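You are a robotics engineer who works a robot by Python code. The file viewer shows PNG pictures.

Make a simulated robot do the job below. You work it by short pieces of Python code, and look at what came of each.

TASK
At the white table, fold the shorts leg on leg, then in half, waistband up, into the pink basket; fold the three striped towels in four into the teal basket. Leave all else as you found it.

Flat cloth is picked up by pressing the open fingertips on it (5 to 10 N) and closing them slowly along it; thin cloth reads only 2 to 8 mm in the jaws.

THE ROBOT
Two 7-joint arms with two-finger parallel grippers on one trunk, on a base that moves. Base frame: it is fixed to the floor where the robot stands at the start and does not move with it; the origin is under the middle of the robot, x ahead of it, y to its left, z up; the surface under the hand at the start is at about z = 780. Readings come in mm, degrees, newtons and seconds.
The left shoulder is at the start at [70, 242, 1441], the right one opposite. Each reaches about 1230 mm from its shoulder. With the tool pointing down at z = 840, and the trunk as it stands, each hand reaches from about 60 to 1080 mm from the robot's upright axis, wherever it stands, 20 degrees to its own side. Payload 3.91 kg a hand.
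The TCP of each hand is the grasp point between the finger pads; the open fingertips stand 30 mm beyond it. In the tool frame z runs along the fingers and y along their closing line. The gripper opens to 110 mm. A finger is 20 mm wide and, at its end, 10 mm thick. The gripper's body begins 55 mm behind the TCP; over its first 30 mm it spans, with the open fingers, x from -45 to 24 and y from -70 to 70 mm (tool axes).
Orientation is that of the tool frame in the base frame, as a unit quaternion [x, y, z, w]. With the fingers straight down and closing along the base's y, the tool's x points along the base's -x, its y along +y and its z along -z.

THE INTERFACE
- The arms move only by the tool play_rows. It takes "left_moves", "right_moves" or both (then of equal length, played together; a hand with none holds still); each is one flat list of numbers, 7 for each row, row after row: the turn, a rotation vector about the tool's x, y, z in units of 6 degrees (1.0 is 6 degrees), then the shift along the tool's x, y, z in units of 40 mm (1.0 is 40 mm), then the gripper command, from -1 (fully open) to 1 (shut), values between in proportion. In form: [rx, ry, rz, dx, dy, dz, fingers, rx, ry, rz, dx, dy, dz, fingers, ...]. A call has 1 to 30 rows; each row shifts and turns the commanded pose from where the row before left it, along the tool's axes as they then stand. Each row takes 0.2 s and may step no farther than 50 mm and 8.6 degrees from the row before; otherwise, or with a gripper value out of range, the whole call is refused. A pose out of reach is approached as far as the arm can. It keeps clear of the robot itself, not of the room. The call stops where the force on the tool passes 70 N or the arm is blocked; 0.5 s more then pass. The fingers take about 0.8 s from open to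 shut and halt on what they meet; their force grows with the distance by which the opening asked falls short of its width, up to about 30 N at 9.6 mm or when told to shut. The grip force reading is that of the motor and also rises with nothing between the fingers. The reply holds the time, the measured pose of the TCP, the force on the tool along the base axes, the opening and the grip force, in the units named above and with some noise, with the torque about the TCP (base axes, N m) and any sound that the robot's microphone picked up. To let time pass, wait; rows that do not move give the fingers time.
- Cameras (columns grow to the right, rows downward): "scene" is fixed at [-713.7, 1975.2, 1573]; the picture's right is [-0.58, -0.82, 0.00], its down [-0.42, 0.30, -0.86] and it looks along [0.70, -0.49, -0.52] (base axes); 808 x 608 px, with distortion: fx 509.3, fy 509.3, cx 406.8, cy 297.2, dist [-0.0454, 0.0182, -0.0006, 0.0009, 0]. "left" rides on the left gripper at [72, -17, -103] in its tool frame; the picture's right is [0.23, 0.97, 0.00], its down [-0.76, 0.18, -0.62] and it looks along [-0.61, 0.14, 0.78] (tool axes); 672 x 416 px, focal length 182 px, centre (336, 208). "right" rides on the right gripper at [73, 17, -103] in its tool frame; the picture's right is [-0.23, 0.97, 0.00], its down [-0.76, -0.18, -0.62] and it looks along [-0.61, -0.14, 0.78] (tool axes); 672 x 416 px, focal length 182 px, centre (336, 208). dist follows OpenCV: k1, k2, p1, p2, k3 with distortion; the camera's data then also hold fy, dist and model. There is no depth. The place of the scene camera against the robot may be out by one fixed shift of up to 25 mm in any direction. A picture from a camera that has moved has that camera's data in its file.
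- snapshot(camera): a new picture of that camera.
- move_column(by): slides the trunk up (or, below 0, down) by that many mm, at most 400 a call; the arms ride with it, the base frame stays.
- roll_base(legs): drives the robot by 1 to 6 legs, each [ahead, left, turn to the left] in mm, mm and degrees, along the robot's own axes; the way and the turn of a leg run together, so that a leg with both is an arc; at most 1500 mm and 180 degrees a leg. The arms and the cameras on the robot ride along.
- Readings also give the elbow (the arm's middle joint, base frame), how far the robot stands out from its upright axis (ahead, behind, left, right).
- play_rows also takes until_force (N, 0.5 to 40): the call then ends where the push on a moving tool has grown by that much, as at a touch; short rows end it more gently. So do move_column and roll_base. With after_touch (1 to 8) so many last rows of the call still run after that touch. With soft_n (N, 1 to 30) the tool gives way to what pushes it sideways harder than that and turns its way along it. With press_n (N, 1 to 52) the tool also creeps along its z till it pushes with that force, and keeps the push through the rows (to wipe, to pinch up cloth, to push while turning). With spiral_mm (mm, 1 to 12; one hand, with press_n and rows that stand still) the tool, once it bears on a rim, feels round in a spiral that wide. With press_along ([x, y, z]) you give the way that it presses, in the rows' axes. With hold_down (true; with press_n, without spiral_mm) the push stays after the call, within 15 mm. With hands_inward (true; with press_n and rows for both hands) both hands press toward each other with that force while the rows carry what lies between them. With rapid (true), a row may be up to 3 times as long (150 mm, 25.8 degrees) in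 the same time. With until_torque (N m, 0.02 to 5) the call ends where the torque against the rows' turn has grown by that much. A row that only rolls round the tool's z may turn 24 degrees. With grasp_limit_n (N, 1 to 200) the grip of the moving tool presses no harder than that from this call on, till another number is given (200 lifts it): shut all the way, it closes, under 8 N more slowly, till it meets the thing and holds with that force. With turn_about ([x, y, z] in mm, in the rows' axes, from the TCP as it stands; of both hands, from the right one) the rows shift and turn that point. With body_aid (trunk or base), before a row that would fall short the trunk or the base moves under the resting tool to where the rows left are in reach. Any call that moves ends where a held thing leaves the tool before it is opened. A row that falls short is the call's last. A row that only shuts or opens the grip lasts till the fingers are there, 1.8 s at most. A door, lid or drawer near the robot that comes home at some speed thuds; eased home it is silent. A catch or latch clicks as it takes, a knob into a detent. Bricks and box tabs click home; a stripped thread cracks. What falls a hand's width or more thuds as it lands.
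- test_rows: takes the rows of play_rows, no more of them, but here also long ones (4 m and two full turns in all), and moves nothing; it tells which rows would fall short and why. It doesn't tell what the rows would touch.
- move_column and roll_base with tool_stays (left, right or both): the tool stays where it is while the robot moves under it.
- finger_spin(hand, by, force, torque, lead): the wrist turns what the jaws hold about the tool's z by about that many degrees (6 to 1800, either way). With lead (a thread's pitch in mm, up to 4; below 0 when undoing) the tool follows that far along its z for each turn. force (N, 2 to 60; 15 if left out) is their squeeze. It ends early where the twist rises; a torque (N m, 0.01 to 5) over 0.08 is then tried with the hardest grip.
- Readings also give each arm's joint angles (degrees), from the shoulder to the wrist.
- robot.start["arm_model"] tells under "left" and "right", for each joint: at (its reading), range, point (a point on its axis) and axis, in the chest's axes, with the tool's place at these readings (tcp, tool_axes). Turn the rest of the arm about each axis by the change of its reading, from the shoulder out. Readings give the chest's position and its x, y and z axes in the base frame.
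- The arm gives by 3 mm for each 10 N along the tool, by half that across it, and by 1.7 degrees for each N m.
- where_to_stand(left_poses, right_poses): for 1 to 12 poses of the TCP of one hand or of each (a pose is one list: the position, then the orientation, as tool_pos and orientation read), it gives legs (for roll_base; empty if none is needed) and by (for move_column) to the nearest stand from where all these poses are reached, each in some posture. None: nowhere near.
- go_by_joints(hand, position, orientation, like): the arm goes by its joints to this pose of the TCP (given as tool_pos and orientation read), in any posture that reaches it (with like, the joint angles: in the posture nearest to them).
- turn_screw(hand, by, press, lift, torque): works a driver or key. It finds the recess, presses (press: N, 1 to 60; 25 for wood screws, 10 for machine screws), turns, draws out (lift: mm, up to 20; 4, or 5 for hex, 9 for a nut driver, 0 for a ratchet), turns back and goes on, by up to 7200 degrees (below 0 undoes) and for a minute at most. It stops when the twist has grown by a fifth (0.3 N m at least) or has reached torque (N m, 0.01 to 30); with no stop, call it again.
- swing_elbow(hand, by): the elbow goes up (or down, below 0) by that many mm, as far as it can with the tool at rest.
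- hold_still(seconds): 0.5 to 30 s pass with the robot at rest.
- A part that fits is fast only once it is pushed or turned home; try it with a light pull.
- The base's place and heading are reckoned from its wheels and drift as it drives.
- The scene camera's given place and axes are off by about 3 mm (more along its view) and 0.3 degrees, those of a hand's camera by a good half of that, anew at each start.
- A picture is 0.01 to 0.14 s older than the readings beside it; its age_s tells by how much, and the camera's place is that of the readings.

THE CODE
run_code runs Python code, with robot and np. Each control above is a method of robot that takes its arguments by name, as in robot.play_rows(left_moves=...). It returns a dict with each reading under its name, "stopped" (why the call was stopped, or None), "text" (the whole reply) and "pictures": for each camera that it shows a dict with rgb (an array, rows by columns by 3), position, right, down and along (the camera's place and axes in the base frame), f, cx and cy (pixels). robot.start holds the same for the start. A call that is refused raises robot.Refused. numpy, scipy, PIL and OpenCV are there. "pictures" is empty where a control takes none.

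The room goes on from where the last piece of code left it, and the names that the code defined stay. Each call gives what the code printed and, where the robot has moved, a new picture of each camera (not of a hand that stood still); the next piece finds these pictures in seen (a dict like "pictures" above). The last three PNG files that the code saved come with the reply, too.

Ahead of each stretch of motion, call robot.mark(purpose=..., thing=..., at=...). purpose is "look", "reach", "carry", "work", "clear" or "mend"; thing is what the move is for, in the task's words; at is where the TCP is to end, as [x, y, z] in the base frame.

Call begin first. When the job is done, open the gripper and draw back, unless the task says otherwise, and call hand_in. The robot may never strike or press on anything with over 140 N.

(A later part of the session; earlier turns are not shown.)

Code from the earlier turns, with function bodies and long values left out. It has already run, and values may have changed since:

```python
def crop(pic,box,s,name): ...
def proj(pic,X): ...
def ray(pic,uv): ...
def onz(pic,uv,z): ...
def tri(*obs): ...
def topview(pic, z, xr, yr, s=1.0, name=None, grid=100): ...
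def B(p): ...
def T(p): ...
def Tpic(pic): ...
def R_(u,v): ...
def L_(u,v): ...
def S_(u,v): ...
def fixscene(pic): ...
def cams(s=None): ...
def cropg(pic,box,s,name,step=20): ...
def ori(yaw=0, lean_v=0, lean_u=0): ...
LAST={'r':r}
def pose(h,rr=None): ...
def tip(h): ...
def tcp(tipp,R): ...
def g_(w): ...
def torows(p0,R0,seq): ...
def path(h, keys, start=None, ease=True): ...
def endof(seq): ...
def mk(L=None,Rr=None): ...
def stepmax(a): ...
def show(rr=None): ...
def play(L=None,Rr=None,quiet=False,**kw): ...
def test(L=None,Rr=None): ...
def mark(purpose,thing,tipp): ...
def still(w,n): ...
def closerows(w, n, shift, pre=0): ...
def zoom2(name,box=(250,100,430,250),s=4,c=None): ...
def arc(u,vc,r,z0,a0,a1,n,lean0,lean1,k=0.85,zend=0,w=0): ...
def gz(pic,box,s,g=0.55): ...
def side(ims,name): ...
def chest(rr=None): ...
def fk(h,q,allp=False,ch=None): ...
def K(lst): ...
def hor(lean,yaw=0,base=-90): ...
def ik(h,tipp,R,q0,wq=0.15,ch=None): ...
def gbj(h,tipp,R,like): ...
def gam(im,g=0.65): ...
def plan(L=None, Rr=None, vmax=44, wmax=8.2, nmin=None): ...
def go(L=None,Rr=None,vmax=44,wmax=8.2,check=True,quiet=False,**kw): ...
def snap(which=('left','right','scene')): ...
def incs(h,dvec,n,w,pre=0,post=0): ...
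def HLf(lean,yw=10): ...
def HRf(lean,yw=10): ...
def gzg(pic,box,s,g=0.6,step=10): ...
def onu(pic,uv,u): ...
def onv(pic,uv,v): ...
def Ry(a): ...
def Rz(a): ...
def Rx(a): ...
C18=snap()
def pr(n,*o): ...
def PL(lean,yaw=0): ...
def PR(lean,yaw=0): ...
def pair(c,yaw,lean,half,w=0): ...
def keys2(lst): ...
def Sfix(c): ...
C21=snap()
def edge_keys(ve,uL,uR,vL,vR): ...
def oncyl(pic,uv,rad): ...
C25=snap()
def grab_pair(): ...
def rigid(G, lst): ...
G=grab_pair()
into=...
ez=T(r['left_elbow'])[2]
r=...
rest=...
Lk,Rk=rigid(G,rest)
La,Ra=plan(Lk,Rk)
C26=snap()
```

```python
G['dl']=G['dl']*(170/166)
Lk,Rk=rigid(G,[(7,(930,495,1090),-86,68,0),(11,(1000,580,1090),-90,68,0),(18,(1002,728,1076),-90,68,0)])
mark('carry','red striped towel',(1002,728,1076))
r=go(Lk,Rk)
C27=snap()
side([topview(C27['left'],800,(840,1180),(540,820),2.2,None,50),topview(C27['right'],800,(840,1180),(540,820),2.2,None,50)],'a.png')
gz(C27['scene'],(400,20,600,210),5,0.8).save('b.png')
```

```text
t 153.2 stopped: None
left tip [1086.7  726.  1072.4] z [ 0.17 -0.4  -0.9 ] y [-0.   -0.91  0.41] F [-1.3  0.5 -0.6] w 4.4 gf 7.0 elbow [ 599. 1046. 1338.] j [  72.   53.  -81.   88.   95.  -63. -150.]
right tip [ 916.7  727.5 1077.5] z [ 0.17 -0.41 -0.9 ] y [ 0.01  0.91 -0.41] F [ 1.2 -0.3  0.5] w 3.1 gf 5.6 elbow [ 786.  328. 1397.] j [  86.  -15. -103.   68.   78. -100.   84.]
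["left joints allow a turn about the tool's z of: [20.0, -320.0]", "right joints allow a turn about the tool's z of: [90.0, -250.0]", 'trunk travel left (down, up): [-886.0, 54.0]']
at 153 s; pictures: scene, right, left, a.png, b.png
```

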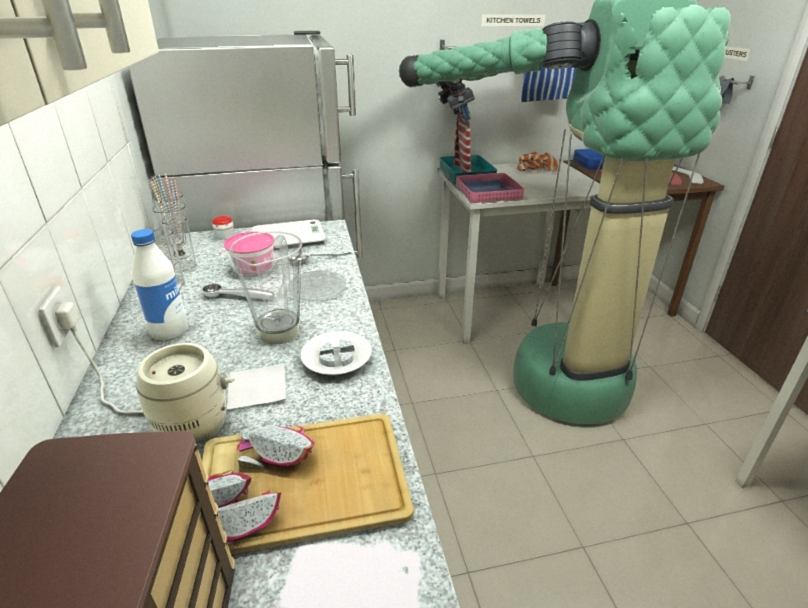

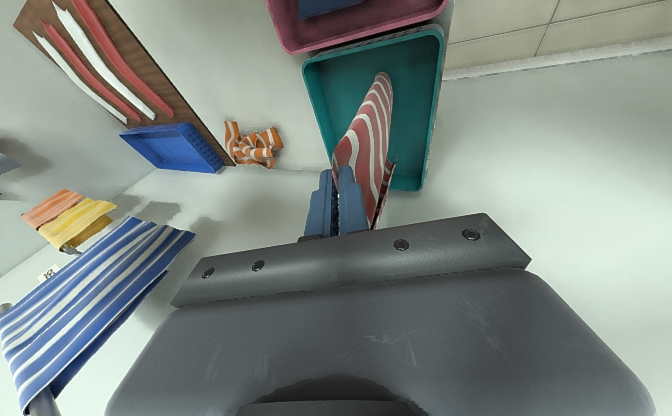

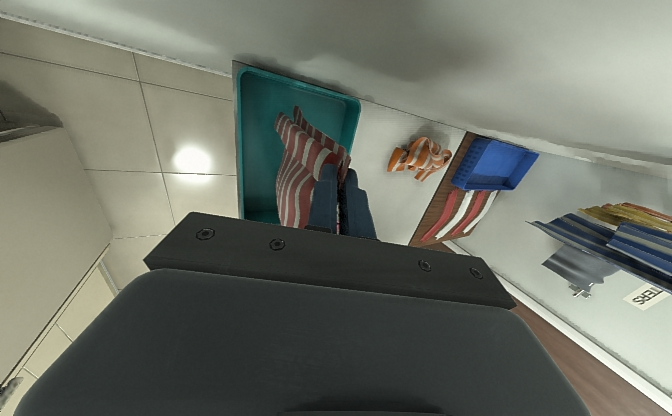

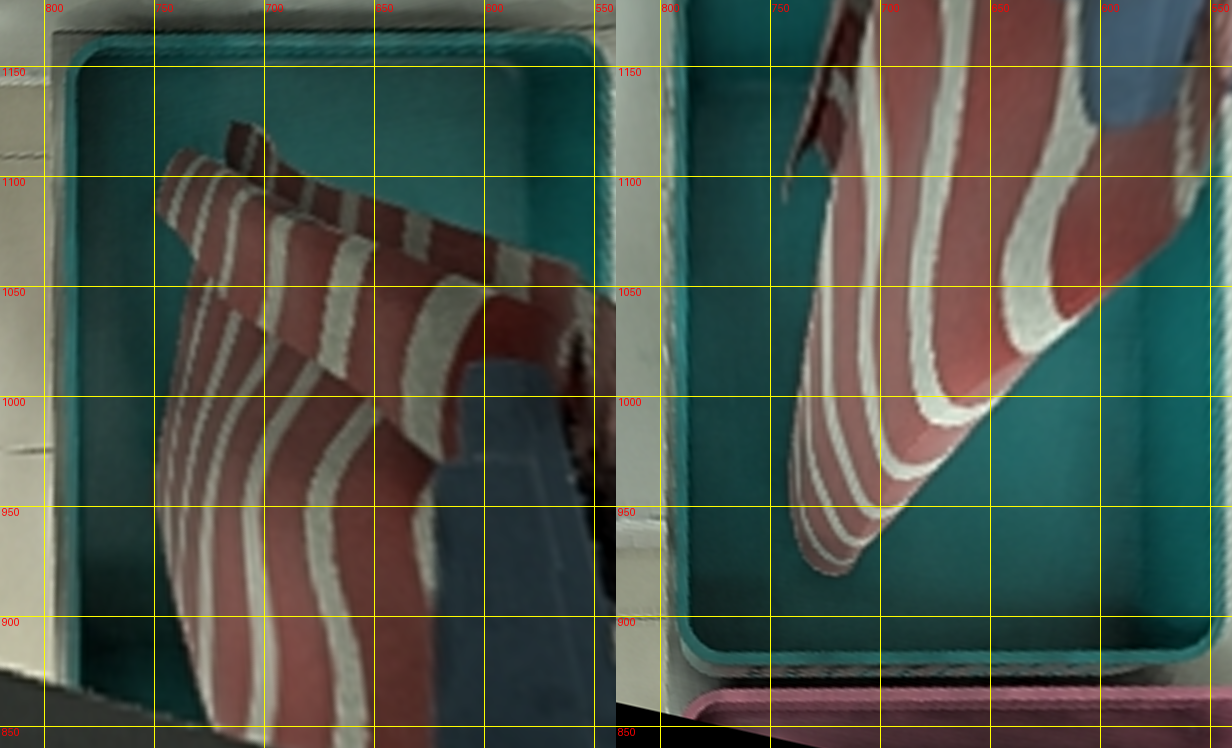

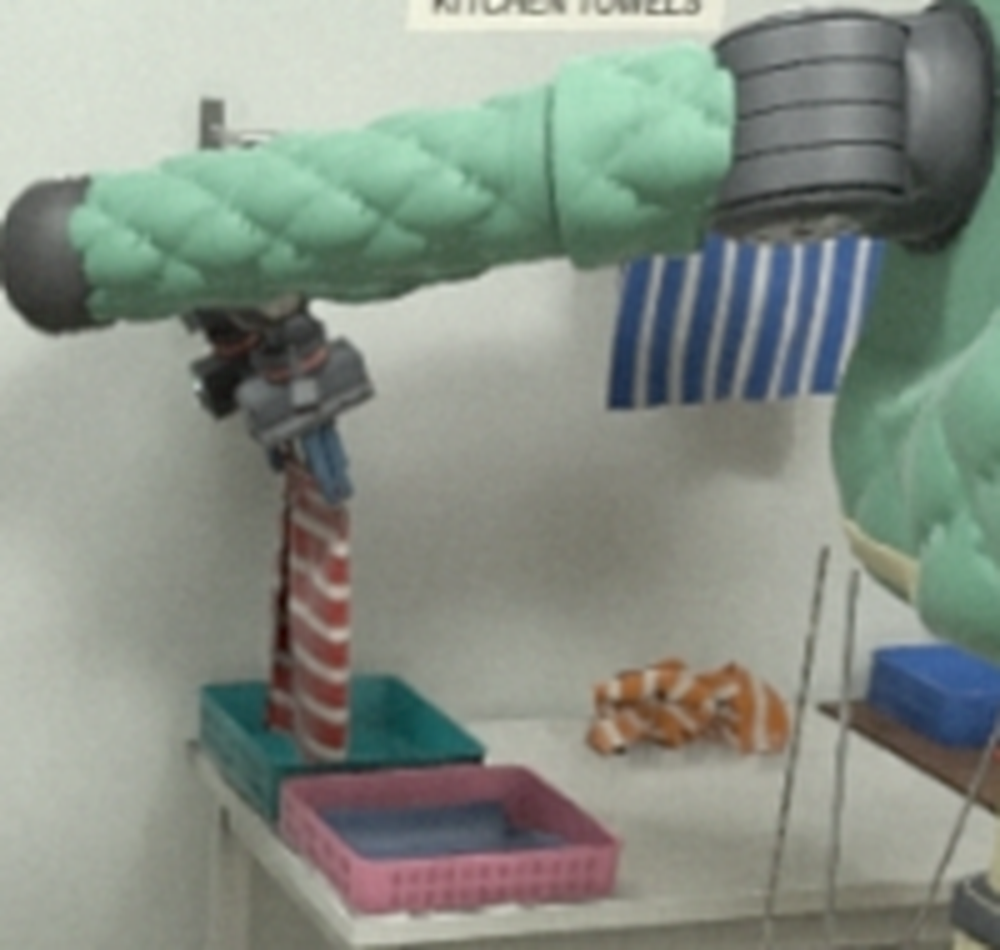

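```python
Lk,Rk=rigid(G,[(3,(1003,716,1052),-90,68,0),(8,(1005,650,980),-90,70,0),(13,(1006,585,918),-90,72,0)])
mark('work','red striped towel',(1006,585,918))
r=go(Lk,Rk)
C28=snap()
side([topview(C28['left'],788,(840,1180),(540,820),2.2,None,50),topview(C28['right'],788,(840,1180),(540,820),2.2,None,50)],'a.png')
gz(C28['scene'],(400,60,600,210),5,0.8).save('b.png')
```

```text
t 156.7 stopped: None
left tip [1090.7  584.   915.3] z [ 0.17 -0.34 -0.92] y [-0.01 -0.94  0.35] F [-0.9 -0.  -0.4] w 4.4 gf 6.9 elbow [ 664.  956. 1266.] j [  66.   40.  -87.   82.   82.  -54. -140.]
right tip [920.9 585.7 921.6] z [ 0.17 -0.34 -0.92] y [ 0.02  0.94 -0.35] F [ 0.5 -0.1  0.7] w 3.1 gf 4.7 elbow [ 806.  199. 1324.] j [  79.   -1. -111.   81.   70.  -88.   88.]
["left joints allow a turn about the tool's z of: [30.0, -320.0]", "right joints allow a turn about the tool's z of: [90.0, -260.0]", 'trunk travel left (down, up): [-886.0, 54.0]']
at 157 s; pictures: scene, right, left, a.png, b.png
```

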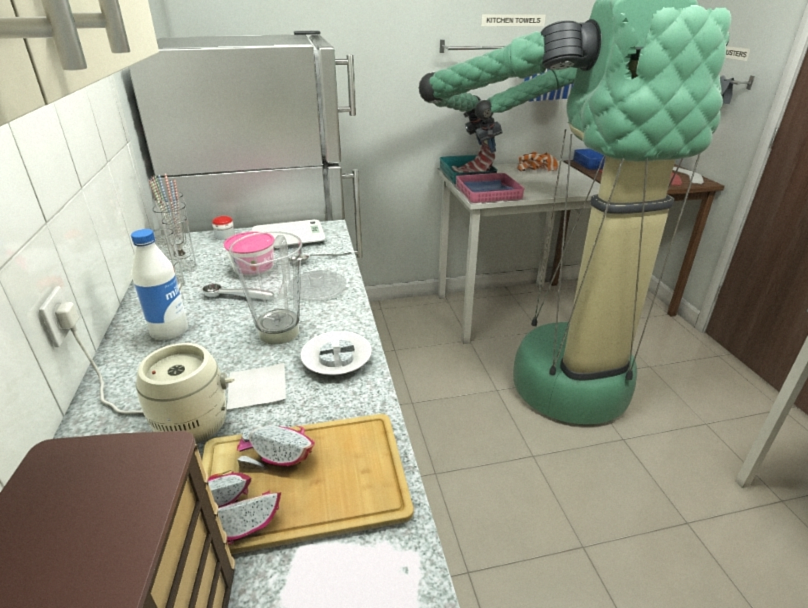

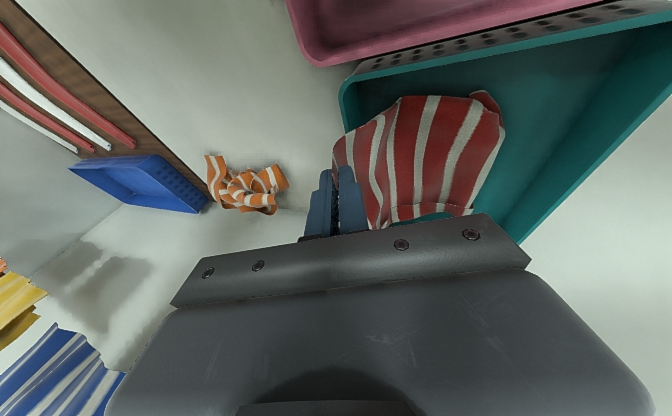

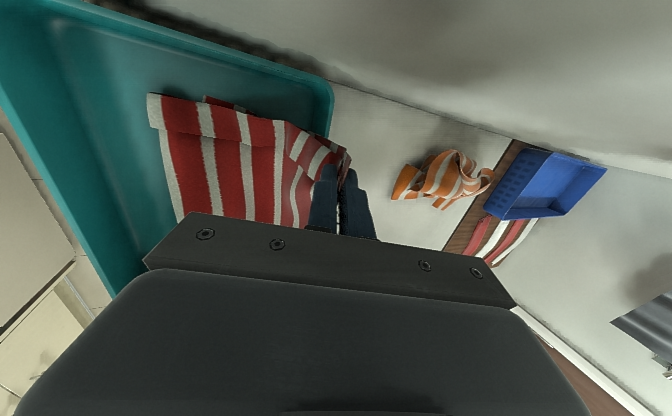

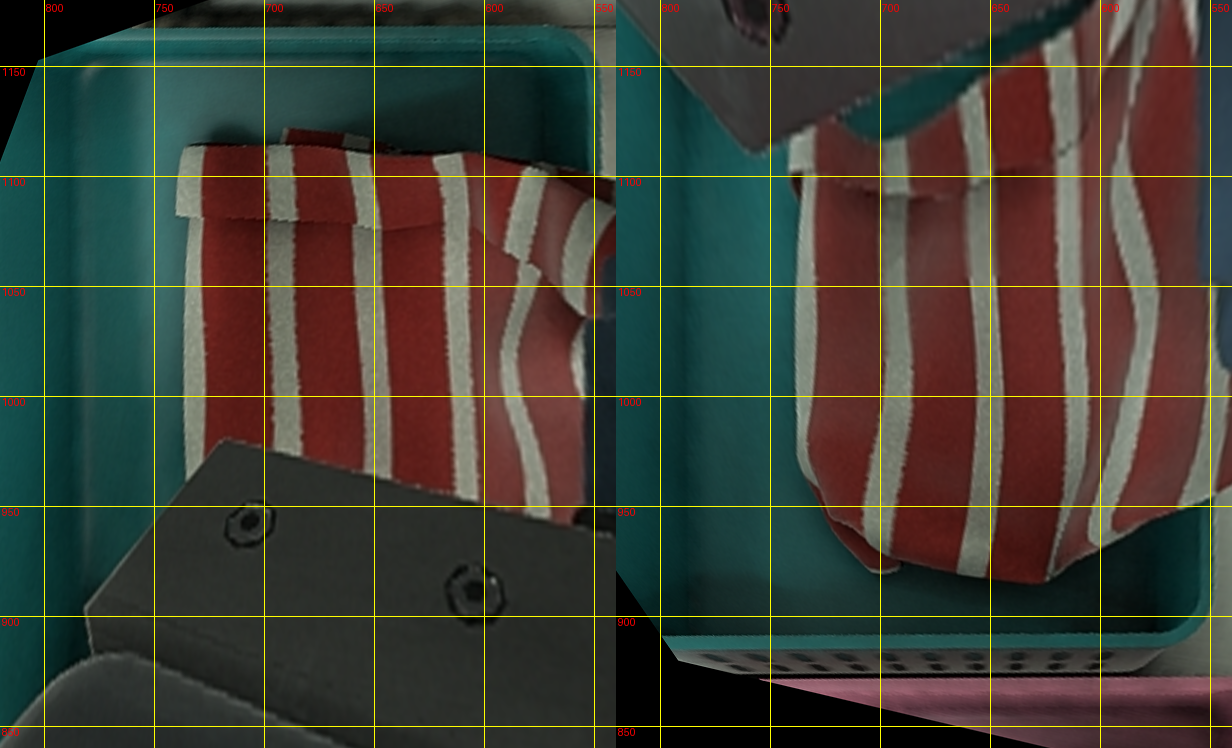

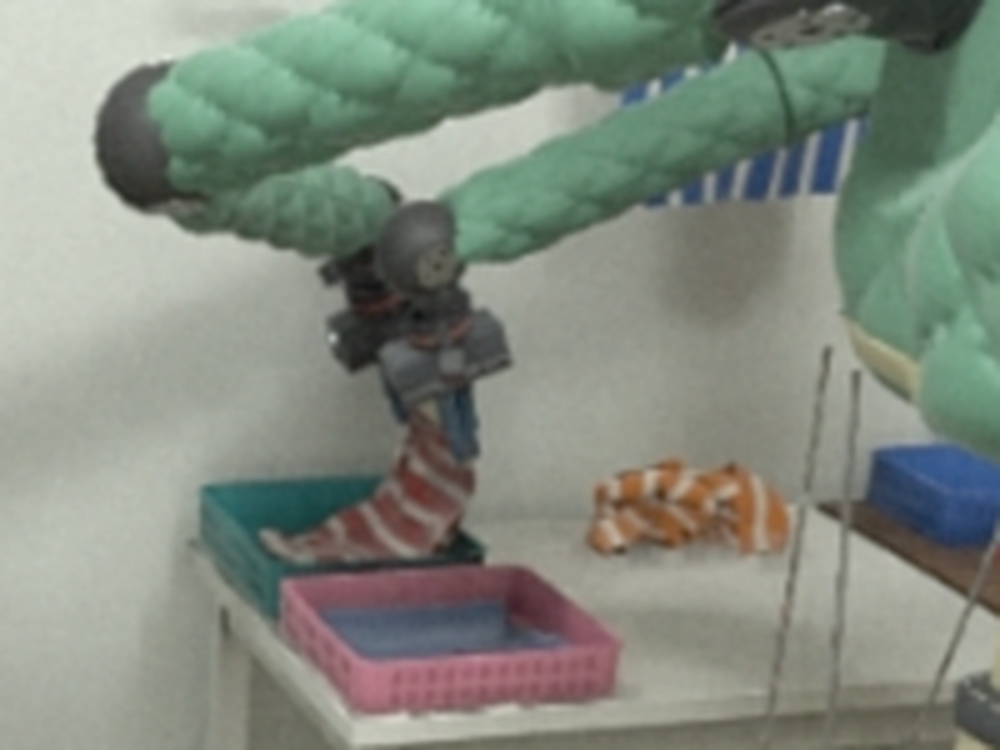

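```python
back=[(4,(1003,600,1000),-90,70,0),(8,(995,560,1085),-90,70,0),(12,(900,480,1092),-80,74,0),(18,(750,400,1085),-42,92,0),(24,(615,360,1068),-4,110,0),(27,(595,352,1035),0,112,0),(32,(700,352,960),0,112,0),(37,(820,352,868),0,110,0),(42,(898,352,797),0,108,0)]
Lk,Rk=rigid(G,back);La,Ra=plan(Lk,Rk);print(len(La));test(La[::2],Ra[::2])
```

```text
43
left_moves 22 rows; max step 68.0 mm 14.1 deg
right_moves 22 rows; max step 72.8 mm 14.1 deg
every row is in reach
at 157 s; pictures: scene
```

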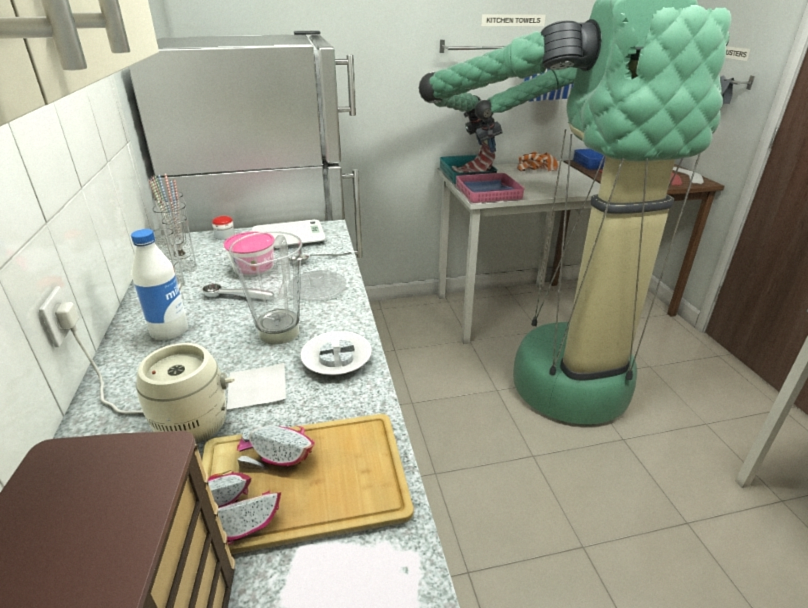

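```python
back=[(4,(1003,600,1000),-90,70,0),(8,(995,560,1085),-90,70,0),(12,(900,480,1092),-80,74,0),(18,(750,405,1085),-42,94,0),(25,(600,366,1068),-4,114,0),(29,(580,360,1025),0,115,0)]
Lk,Rk=rigid(G,back)
mark('mend','red striped towel',(580,360,1025))
r=go(Lk,Rk)
C29=snap();gz(C29['scene'],(480,80,620,220),7,0.8).save('a.png')
```

```text
t 163.6 stopped: None
left tip [ 578.8  442.4 1021.3] z [-0.38  0.19 -0.91] y [ 0.92 -0.01 -0.39] F [-0.2 -1.5  0.3] w 4.4 gf 7.0 elbow [ 696.  901. 1248.] j [ 66.  33. -96. 132.  86. -96.   7.]
right tip [ 582.9  270.4 1027.3] z [-0.38  0.18 -0.91] y [-0.92  0.01  0.39] F [-0.3  1.7  0.4] w 3.1 gf 5.1 elbow [ 654. -244. 1385.] j [  84.   50. -115.  138.   88.  -64.   -2.]
["left joints allow a turn about the tool's z of: [170.0, -160.0]", "right joints allow a turn about the tool's z of: [170.0, -160.0]", 'trunk travel left (down, up): [-886.0, 54.0]']
at 164 s; pictures: scene, right, left, a.png
```

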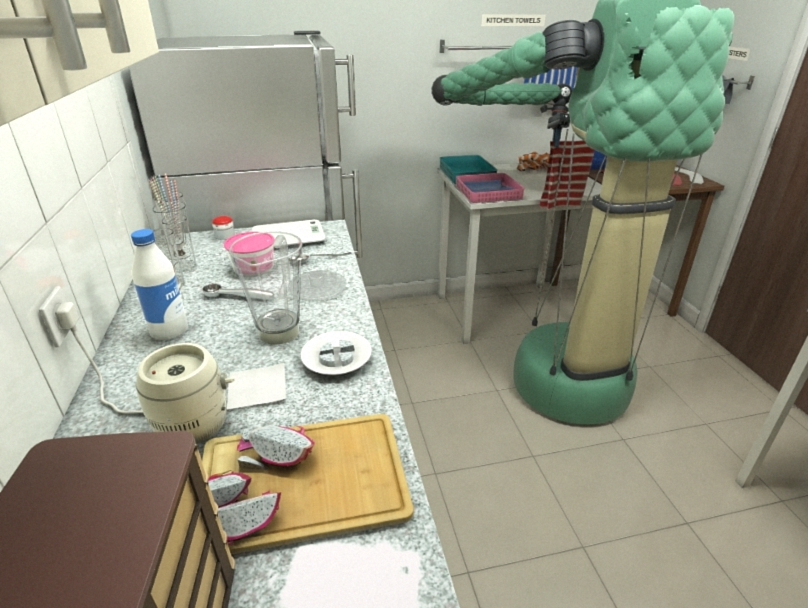

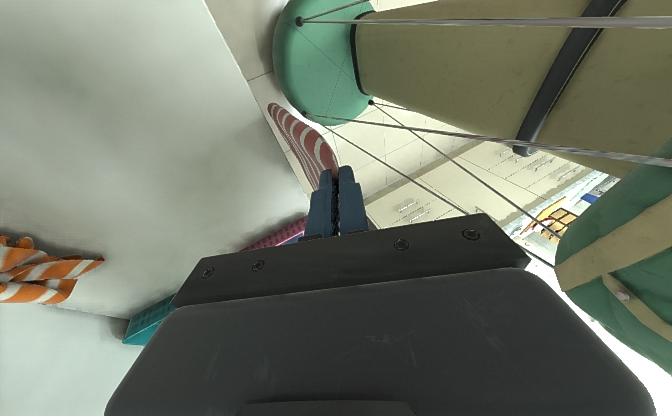

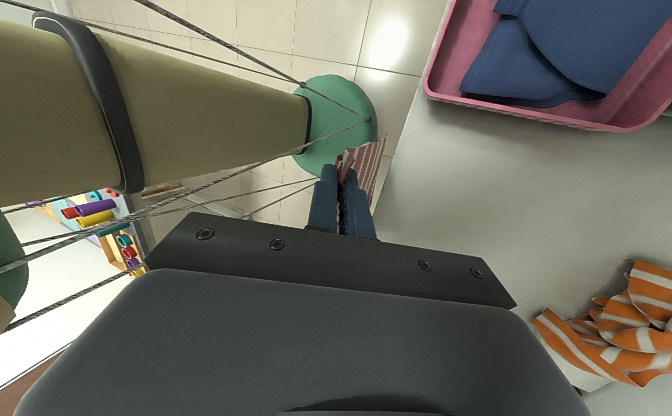

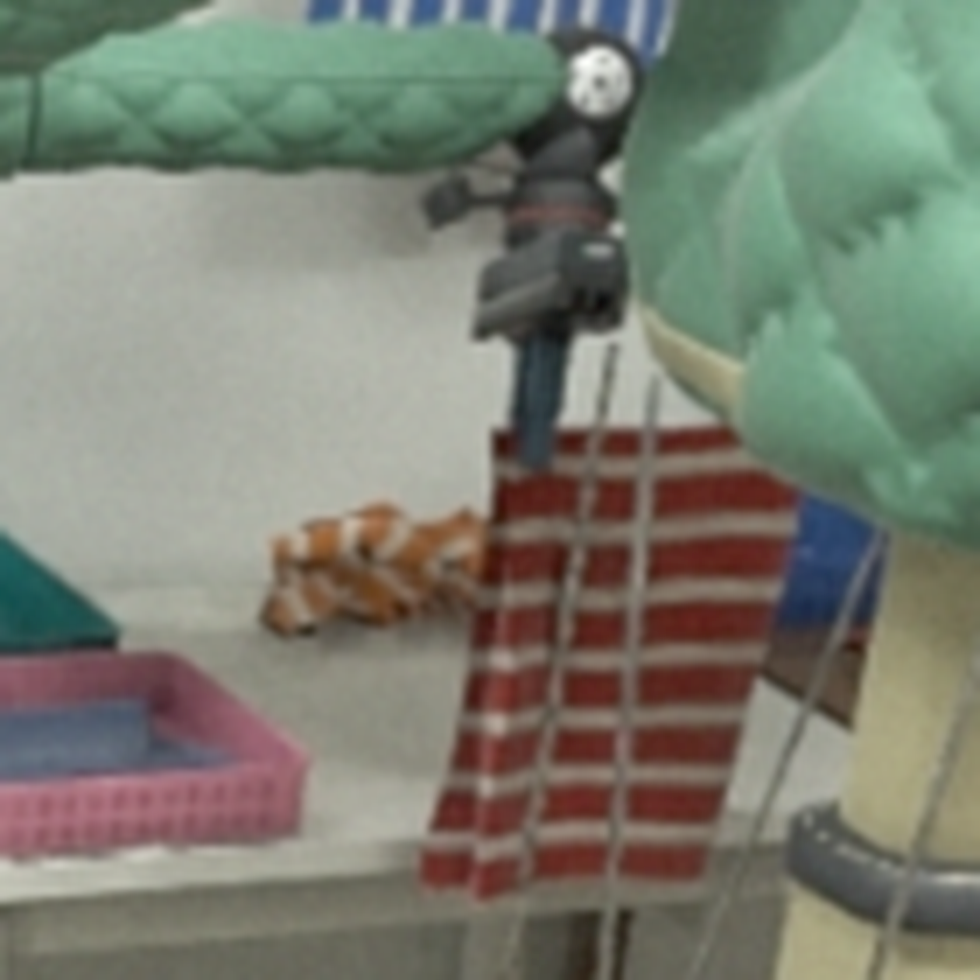

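```python
Lk,Rk=rigid(G,[(6,(695,352,975),0,112,0),(12,(820,350,875),0,110,0),(17,(896,350,796),0,110,0),(19,(898,350,798),0,110,26),(23,(912,350,832),0,108,36)])
DL=ori(yaw=-90);DR=ori(yaw=90)
mark('mend','red striped towel',(896,350,796))
r=go(Lk,Rk)
r=go([(6,(870,420,900),DL,80)],[(6,(790,260,900),DR,80)])
C30=snap()
side([topview(C30['left'],786,(580,950),(200,540),2.2,None,50),topview(C30['right'],786,(580,950),(200,540),2.2,None,50)],'a.png')
```

```text
t 169.9 stopped: None
left tip [911.4 438.2 828.5] z [-0.27  0.17 -0.95] y [ 0.96 -0.   -0.28] F [ 0.  -0.5  0.4] w 36.7 gf 0.0 elbow [ 731.  810. 1221.] j [ 65.  23. -98.  83.  78. -87. -28.]
right tip [914.5 268.9 836.2] z [-0.27  0.17 -0.95] y [-0.96  0.01  0.27] F [0.2 0.1 0.4] w 36.0 gf 0.0 elbow [ 729. -129. 1310.] j [  75.   35. -112.   90.   97.  -60.  -36.]
["left joints allow a turn about the tool's z of: [140.0, -220.0]", "right joints allow a turn about the tool's z of: [220.0, -130.0]", 'trunk travel left (down, up): [-886.0, 54.0]']
t 171.6 stopped: None
left tip [869.4 420.9 899.6] z [ 0. -0. -1.] y [ 1. -0.  0.] F [-0.7  0.3 -0.1] w 79.6 gf 0.0 elbow [ 704.  884. 1243.] j [ 66.  31. -96. 104.  65. -78. -14.]
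right tip [789.9 260.3 900.3] z [-0.    0.01 -1.  ] y [-1.  0.  0.] F [ 0.2 -0.1  0.3] w 80.2 gf 0.0 elbow [ 713. -173. 1369.] j [  83.   40. -120.  118.   66.  -62.   -4.]
["left joints allow a turn about the tool's z of: [160.0, -230.0]", "right joints allow a turn about the tool's z of: [190.0, -170.0]", 'trunk travel left (down, up): [-886.0, 54.0]']
at 172 s; pictures: scene, right, left, a.png
```

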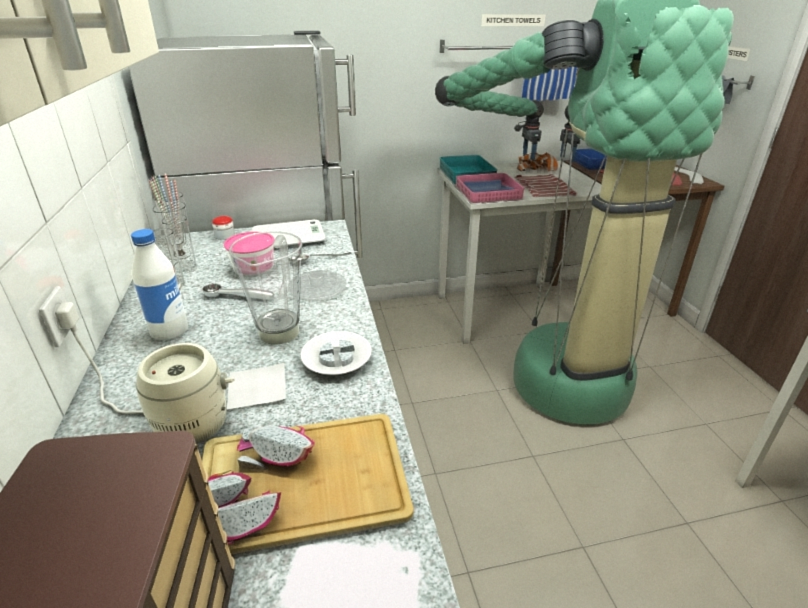

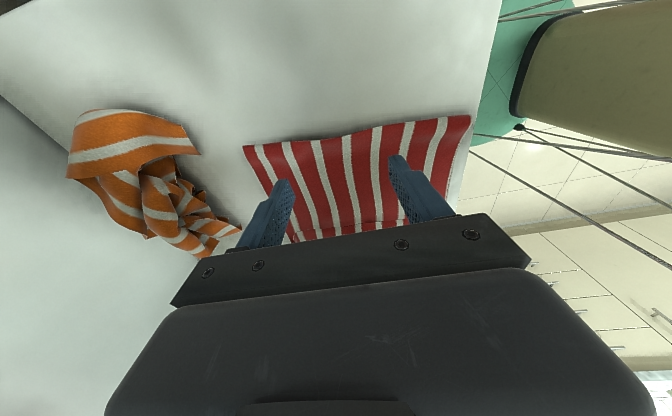

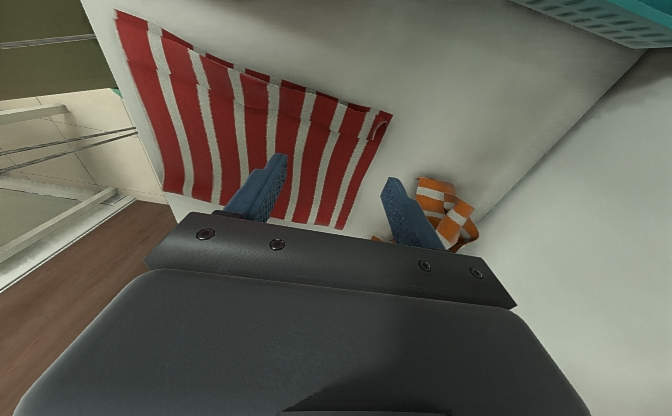

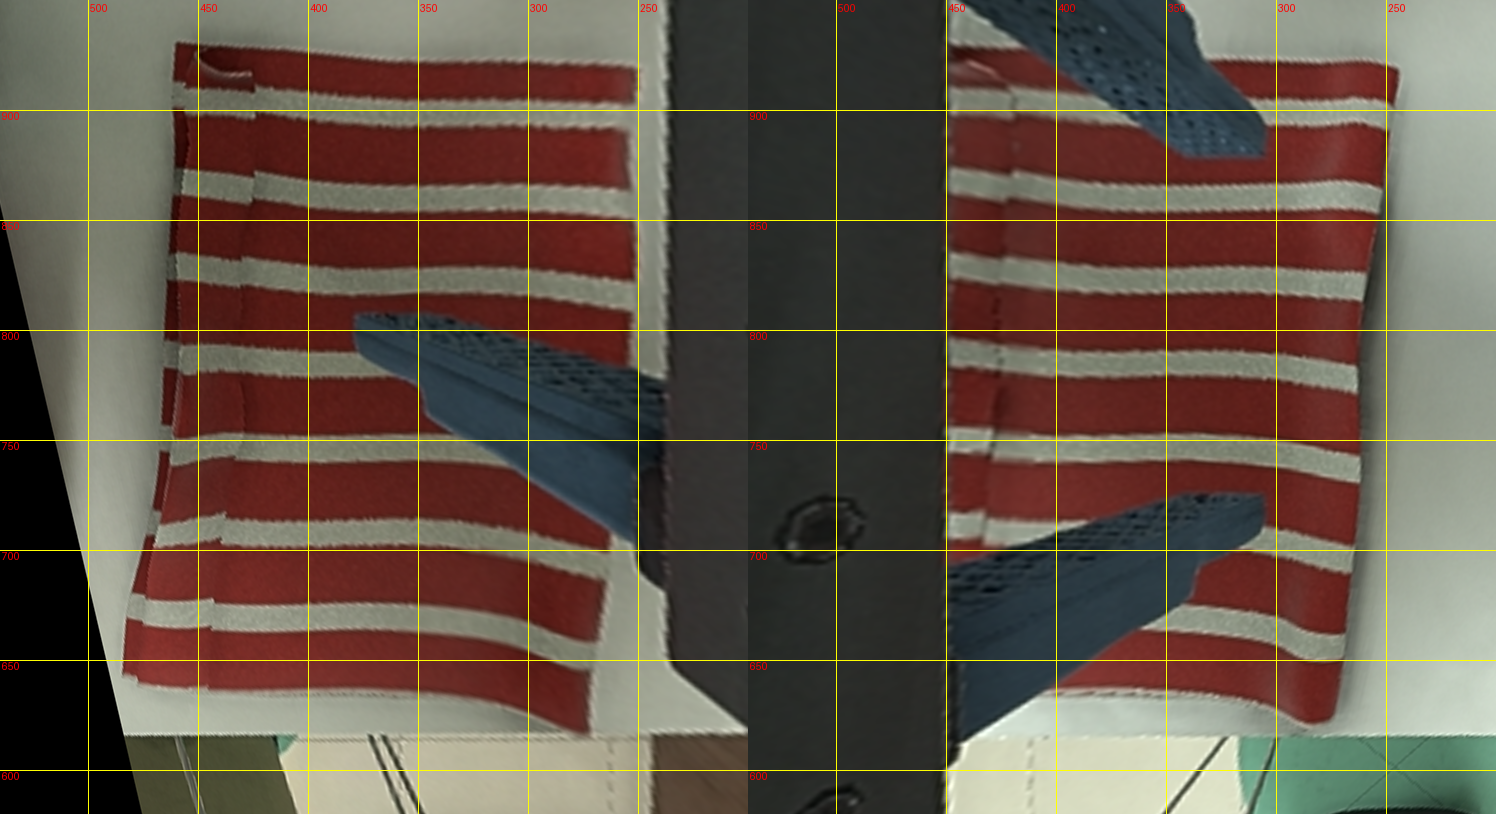

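```python
DL=ori(yaw=-86,lean_v=4);DR=ori(yaw=90,lean_v=-10)
mark('mend','red striped towel',(782,442,786))
r=go([(7,(790,440,825),DL,106),(11,(782,442,789),DL,106)],[(7,(783,322,825),DR,106),(11,(782,325,788),DR,106)])
mark('mend','red striped towel',(786,505,783))
r=robot.play_rows(left_moves=incs('left',(4,62,0),8,106,pre=5),right_moves=still(106,13),press_n=2.5);LAST['r']=r;show()
C31=snap()
side([topview(C31['left'],786,(580,950),(200,560),2.2,None,50),topview(C31['right'],786,(580,950),(200,540),2.2,None,50)],'a.png')
```

```text
t 174.9 stopped: None
left tip [781.8 441.3 789.2] z [-0.   -0.07 -1.  ] y [ 1.    0.07 -0.01] F [-0.4 -0.1  0.1] w 105.4 gf 0.1 elbow [ 649.  913. 1181.] j [ 56.  35. -99. 107.  55. -69.  -8.]
right tip [781.3 324.3 787.3] z [-0.    0.17 -0.99] y [-1.  0.  0.] F [-0.2 -0.2  0.3] w 106.1 gf 0.1 elbow [ 717. -132. 1278.] j [  71.   35. -119.  108.   60.  -50.   -3.]
["left joints allow a turn about the tool's z of: [190.0, -240.0]", "right joints allow a turn about the tool's z of: [250.0, -180.0]", 'trunk travel left (down, up): [-886.0, 54.0]']
t 177.9 stopped: None
left tip [785.6 501.4 780.9] z [-0.   -0.08 -1.  ] y [ 1.    0.07 -0.01] F [-0.3 -3.   3.5] w 105.4 gf 0.0 elbow [ 623.  956. 1193.] j [ 56.  40. -99. 107.  55. -66. -12.]
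right tip [781.9 324.8 783.9] z [-0.    0.17 -0.99] y [-1.  0.  0.] F [-0.4 -0.1  1.9] w 106.1 gf 0.0 elbow [ 717. -131. 1275.] j [  71.   35. -119.  108.   60.  -50.   -3.]
["left joints allow a turn about the tool's z of: [180.0, -250.0]", "right joints allow a turn about the tool's z of: [250.0, -180.0]", 'trunk travel left (down, up): [-886.0, 54.0]']
at 178 s; pictures: scene, right, left, a.png
```

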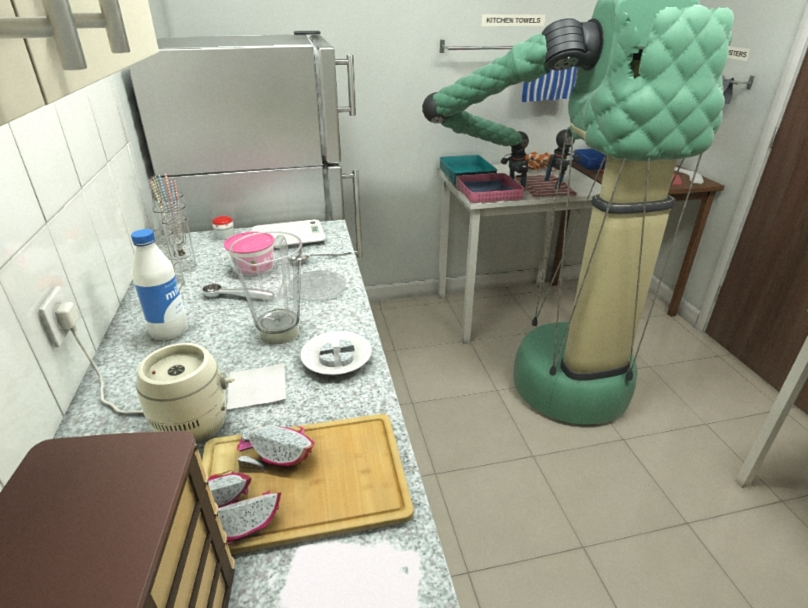

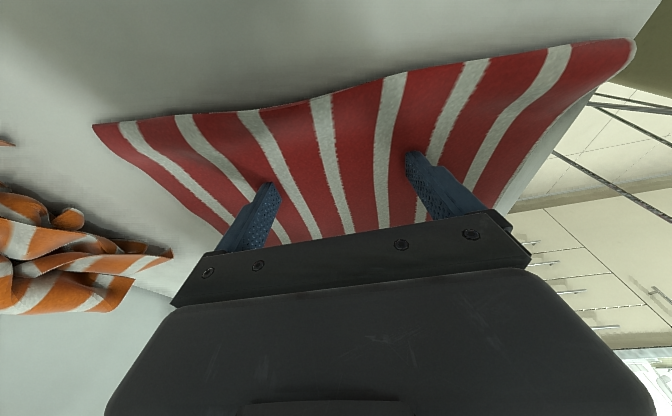

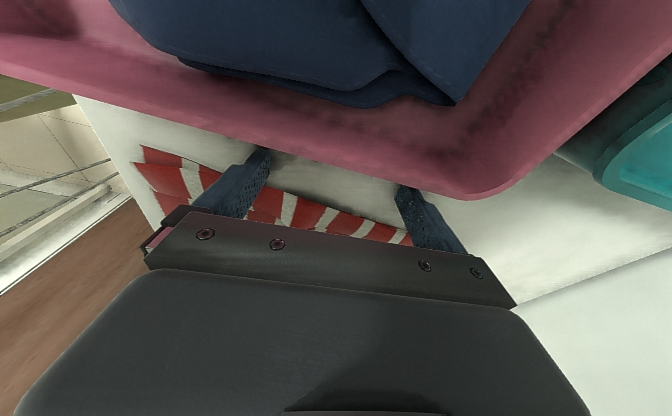

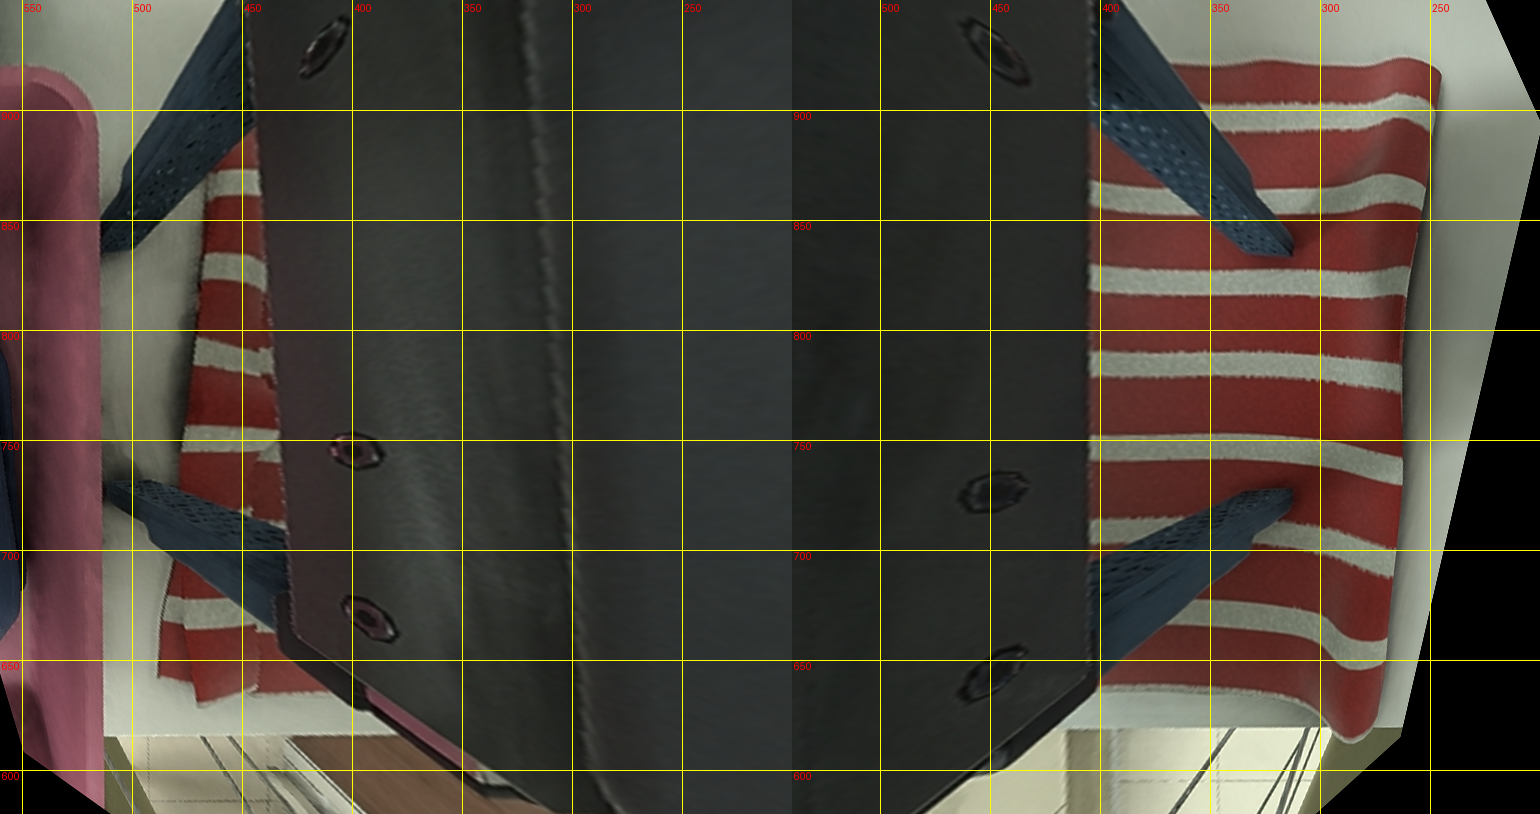

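```python
gzg(C31['left'],(120,130,430,250),5,0.7,20).save('a.png')
gzg(C30['left'],(105,0,405,160),6,0.7,20).save('b.png')
gzg(C28['left'],(135,80,365,220),7,0.6,20).save('c.png')
```

```text
at 178 s; pictures: a.png, b.png, c.png
```

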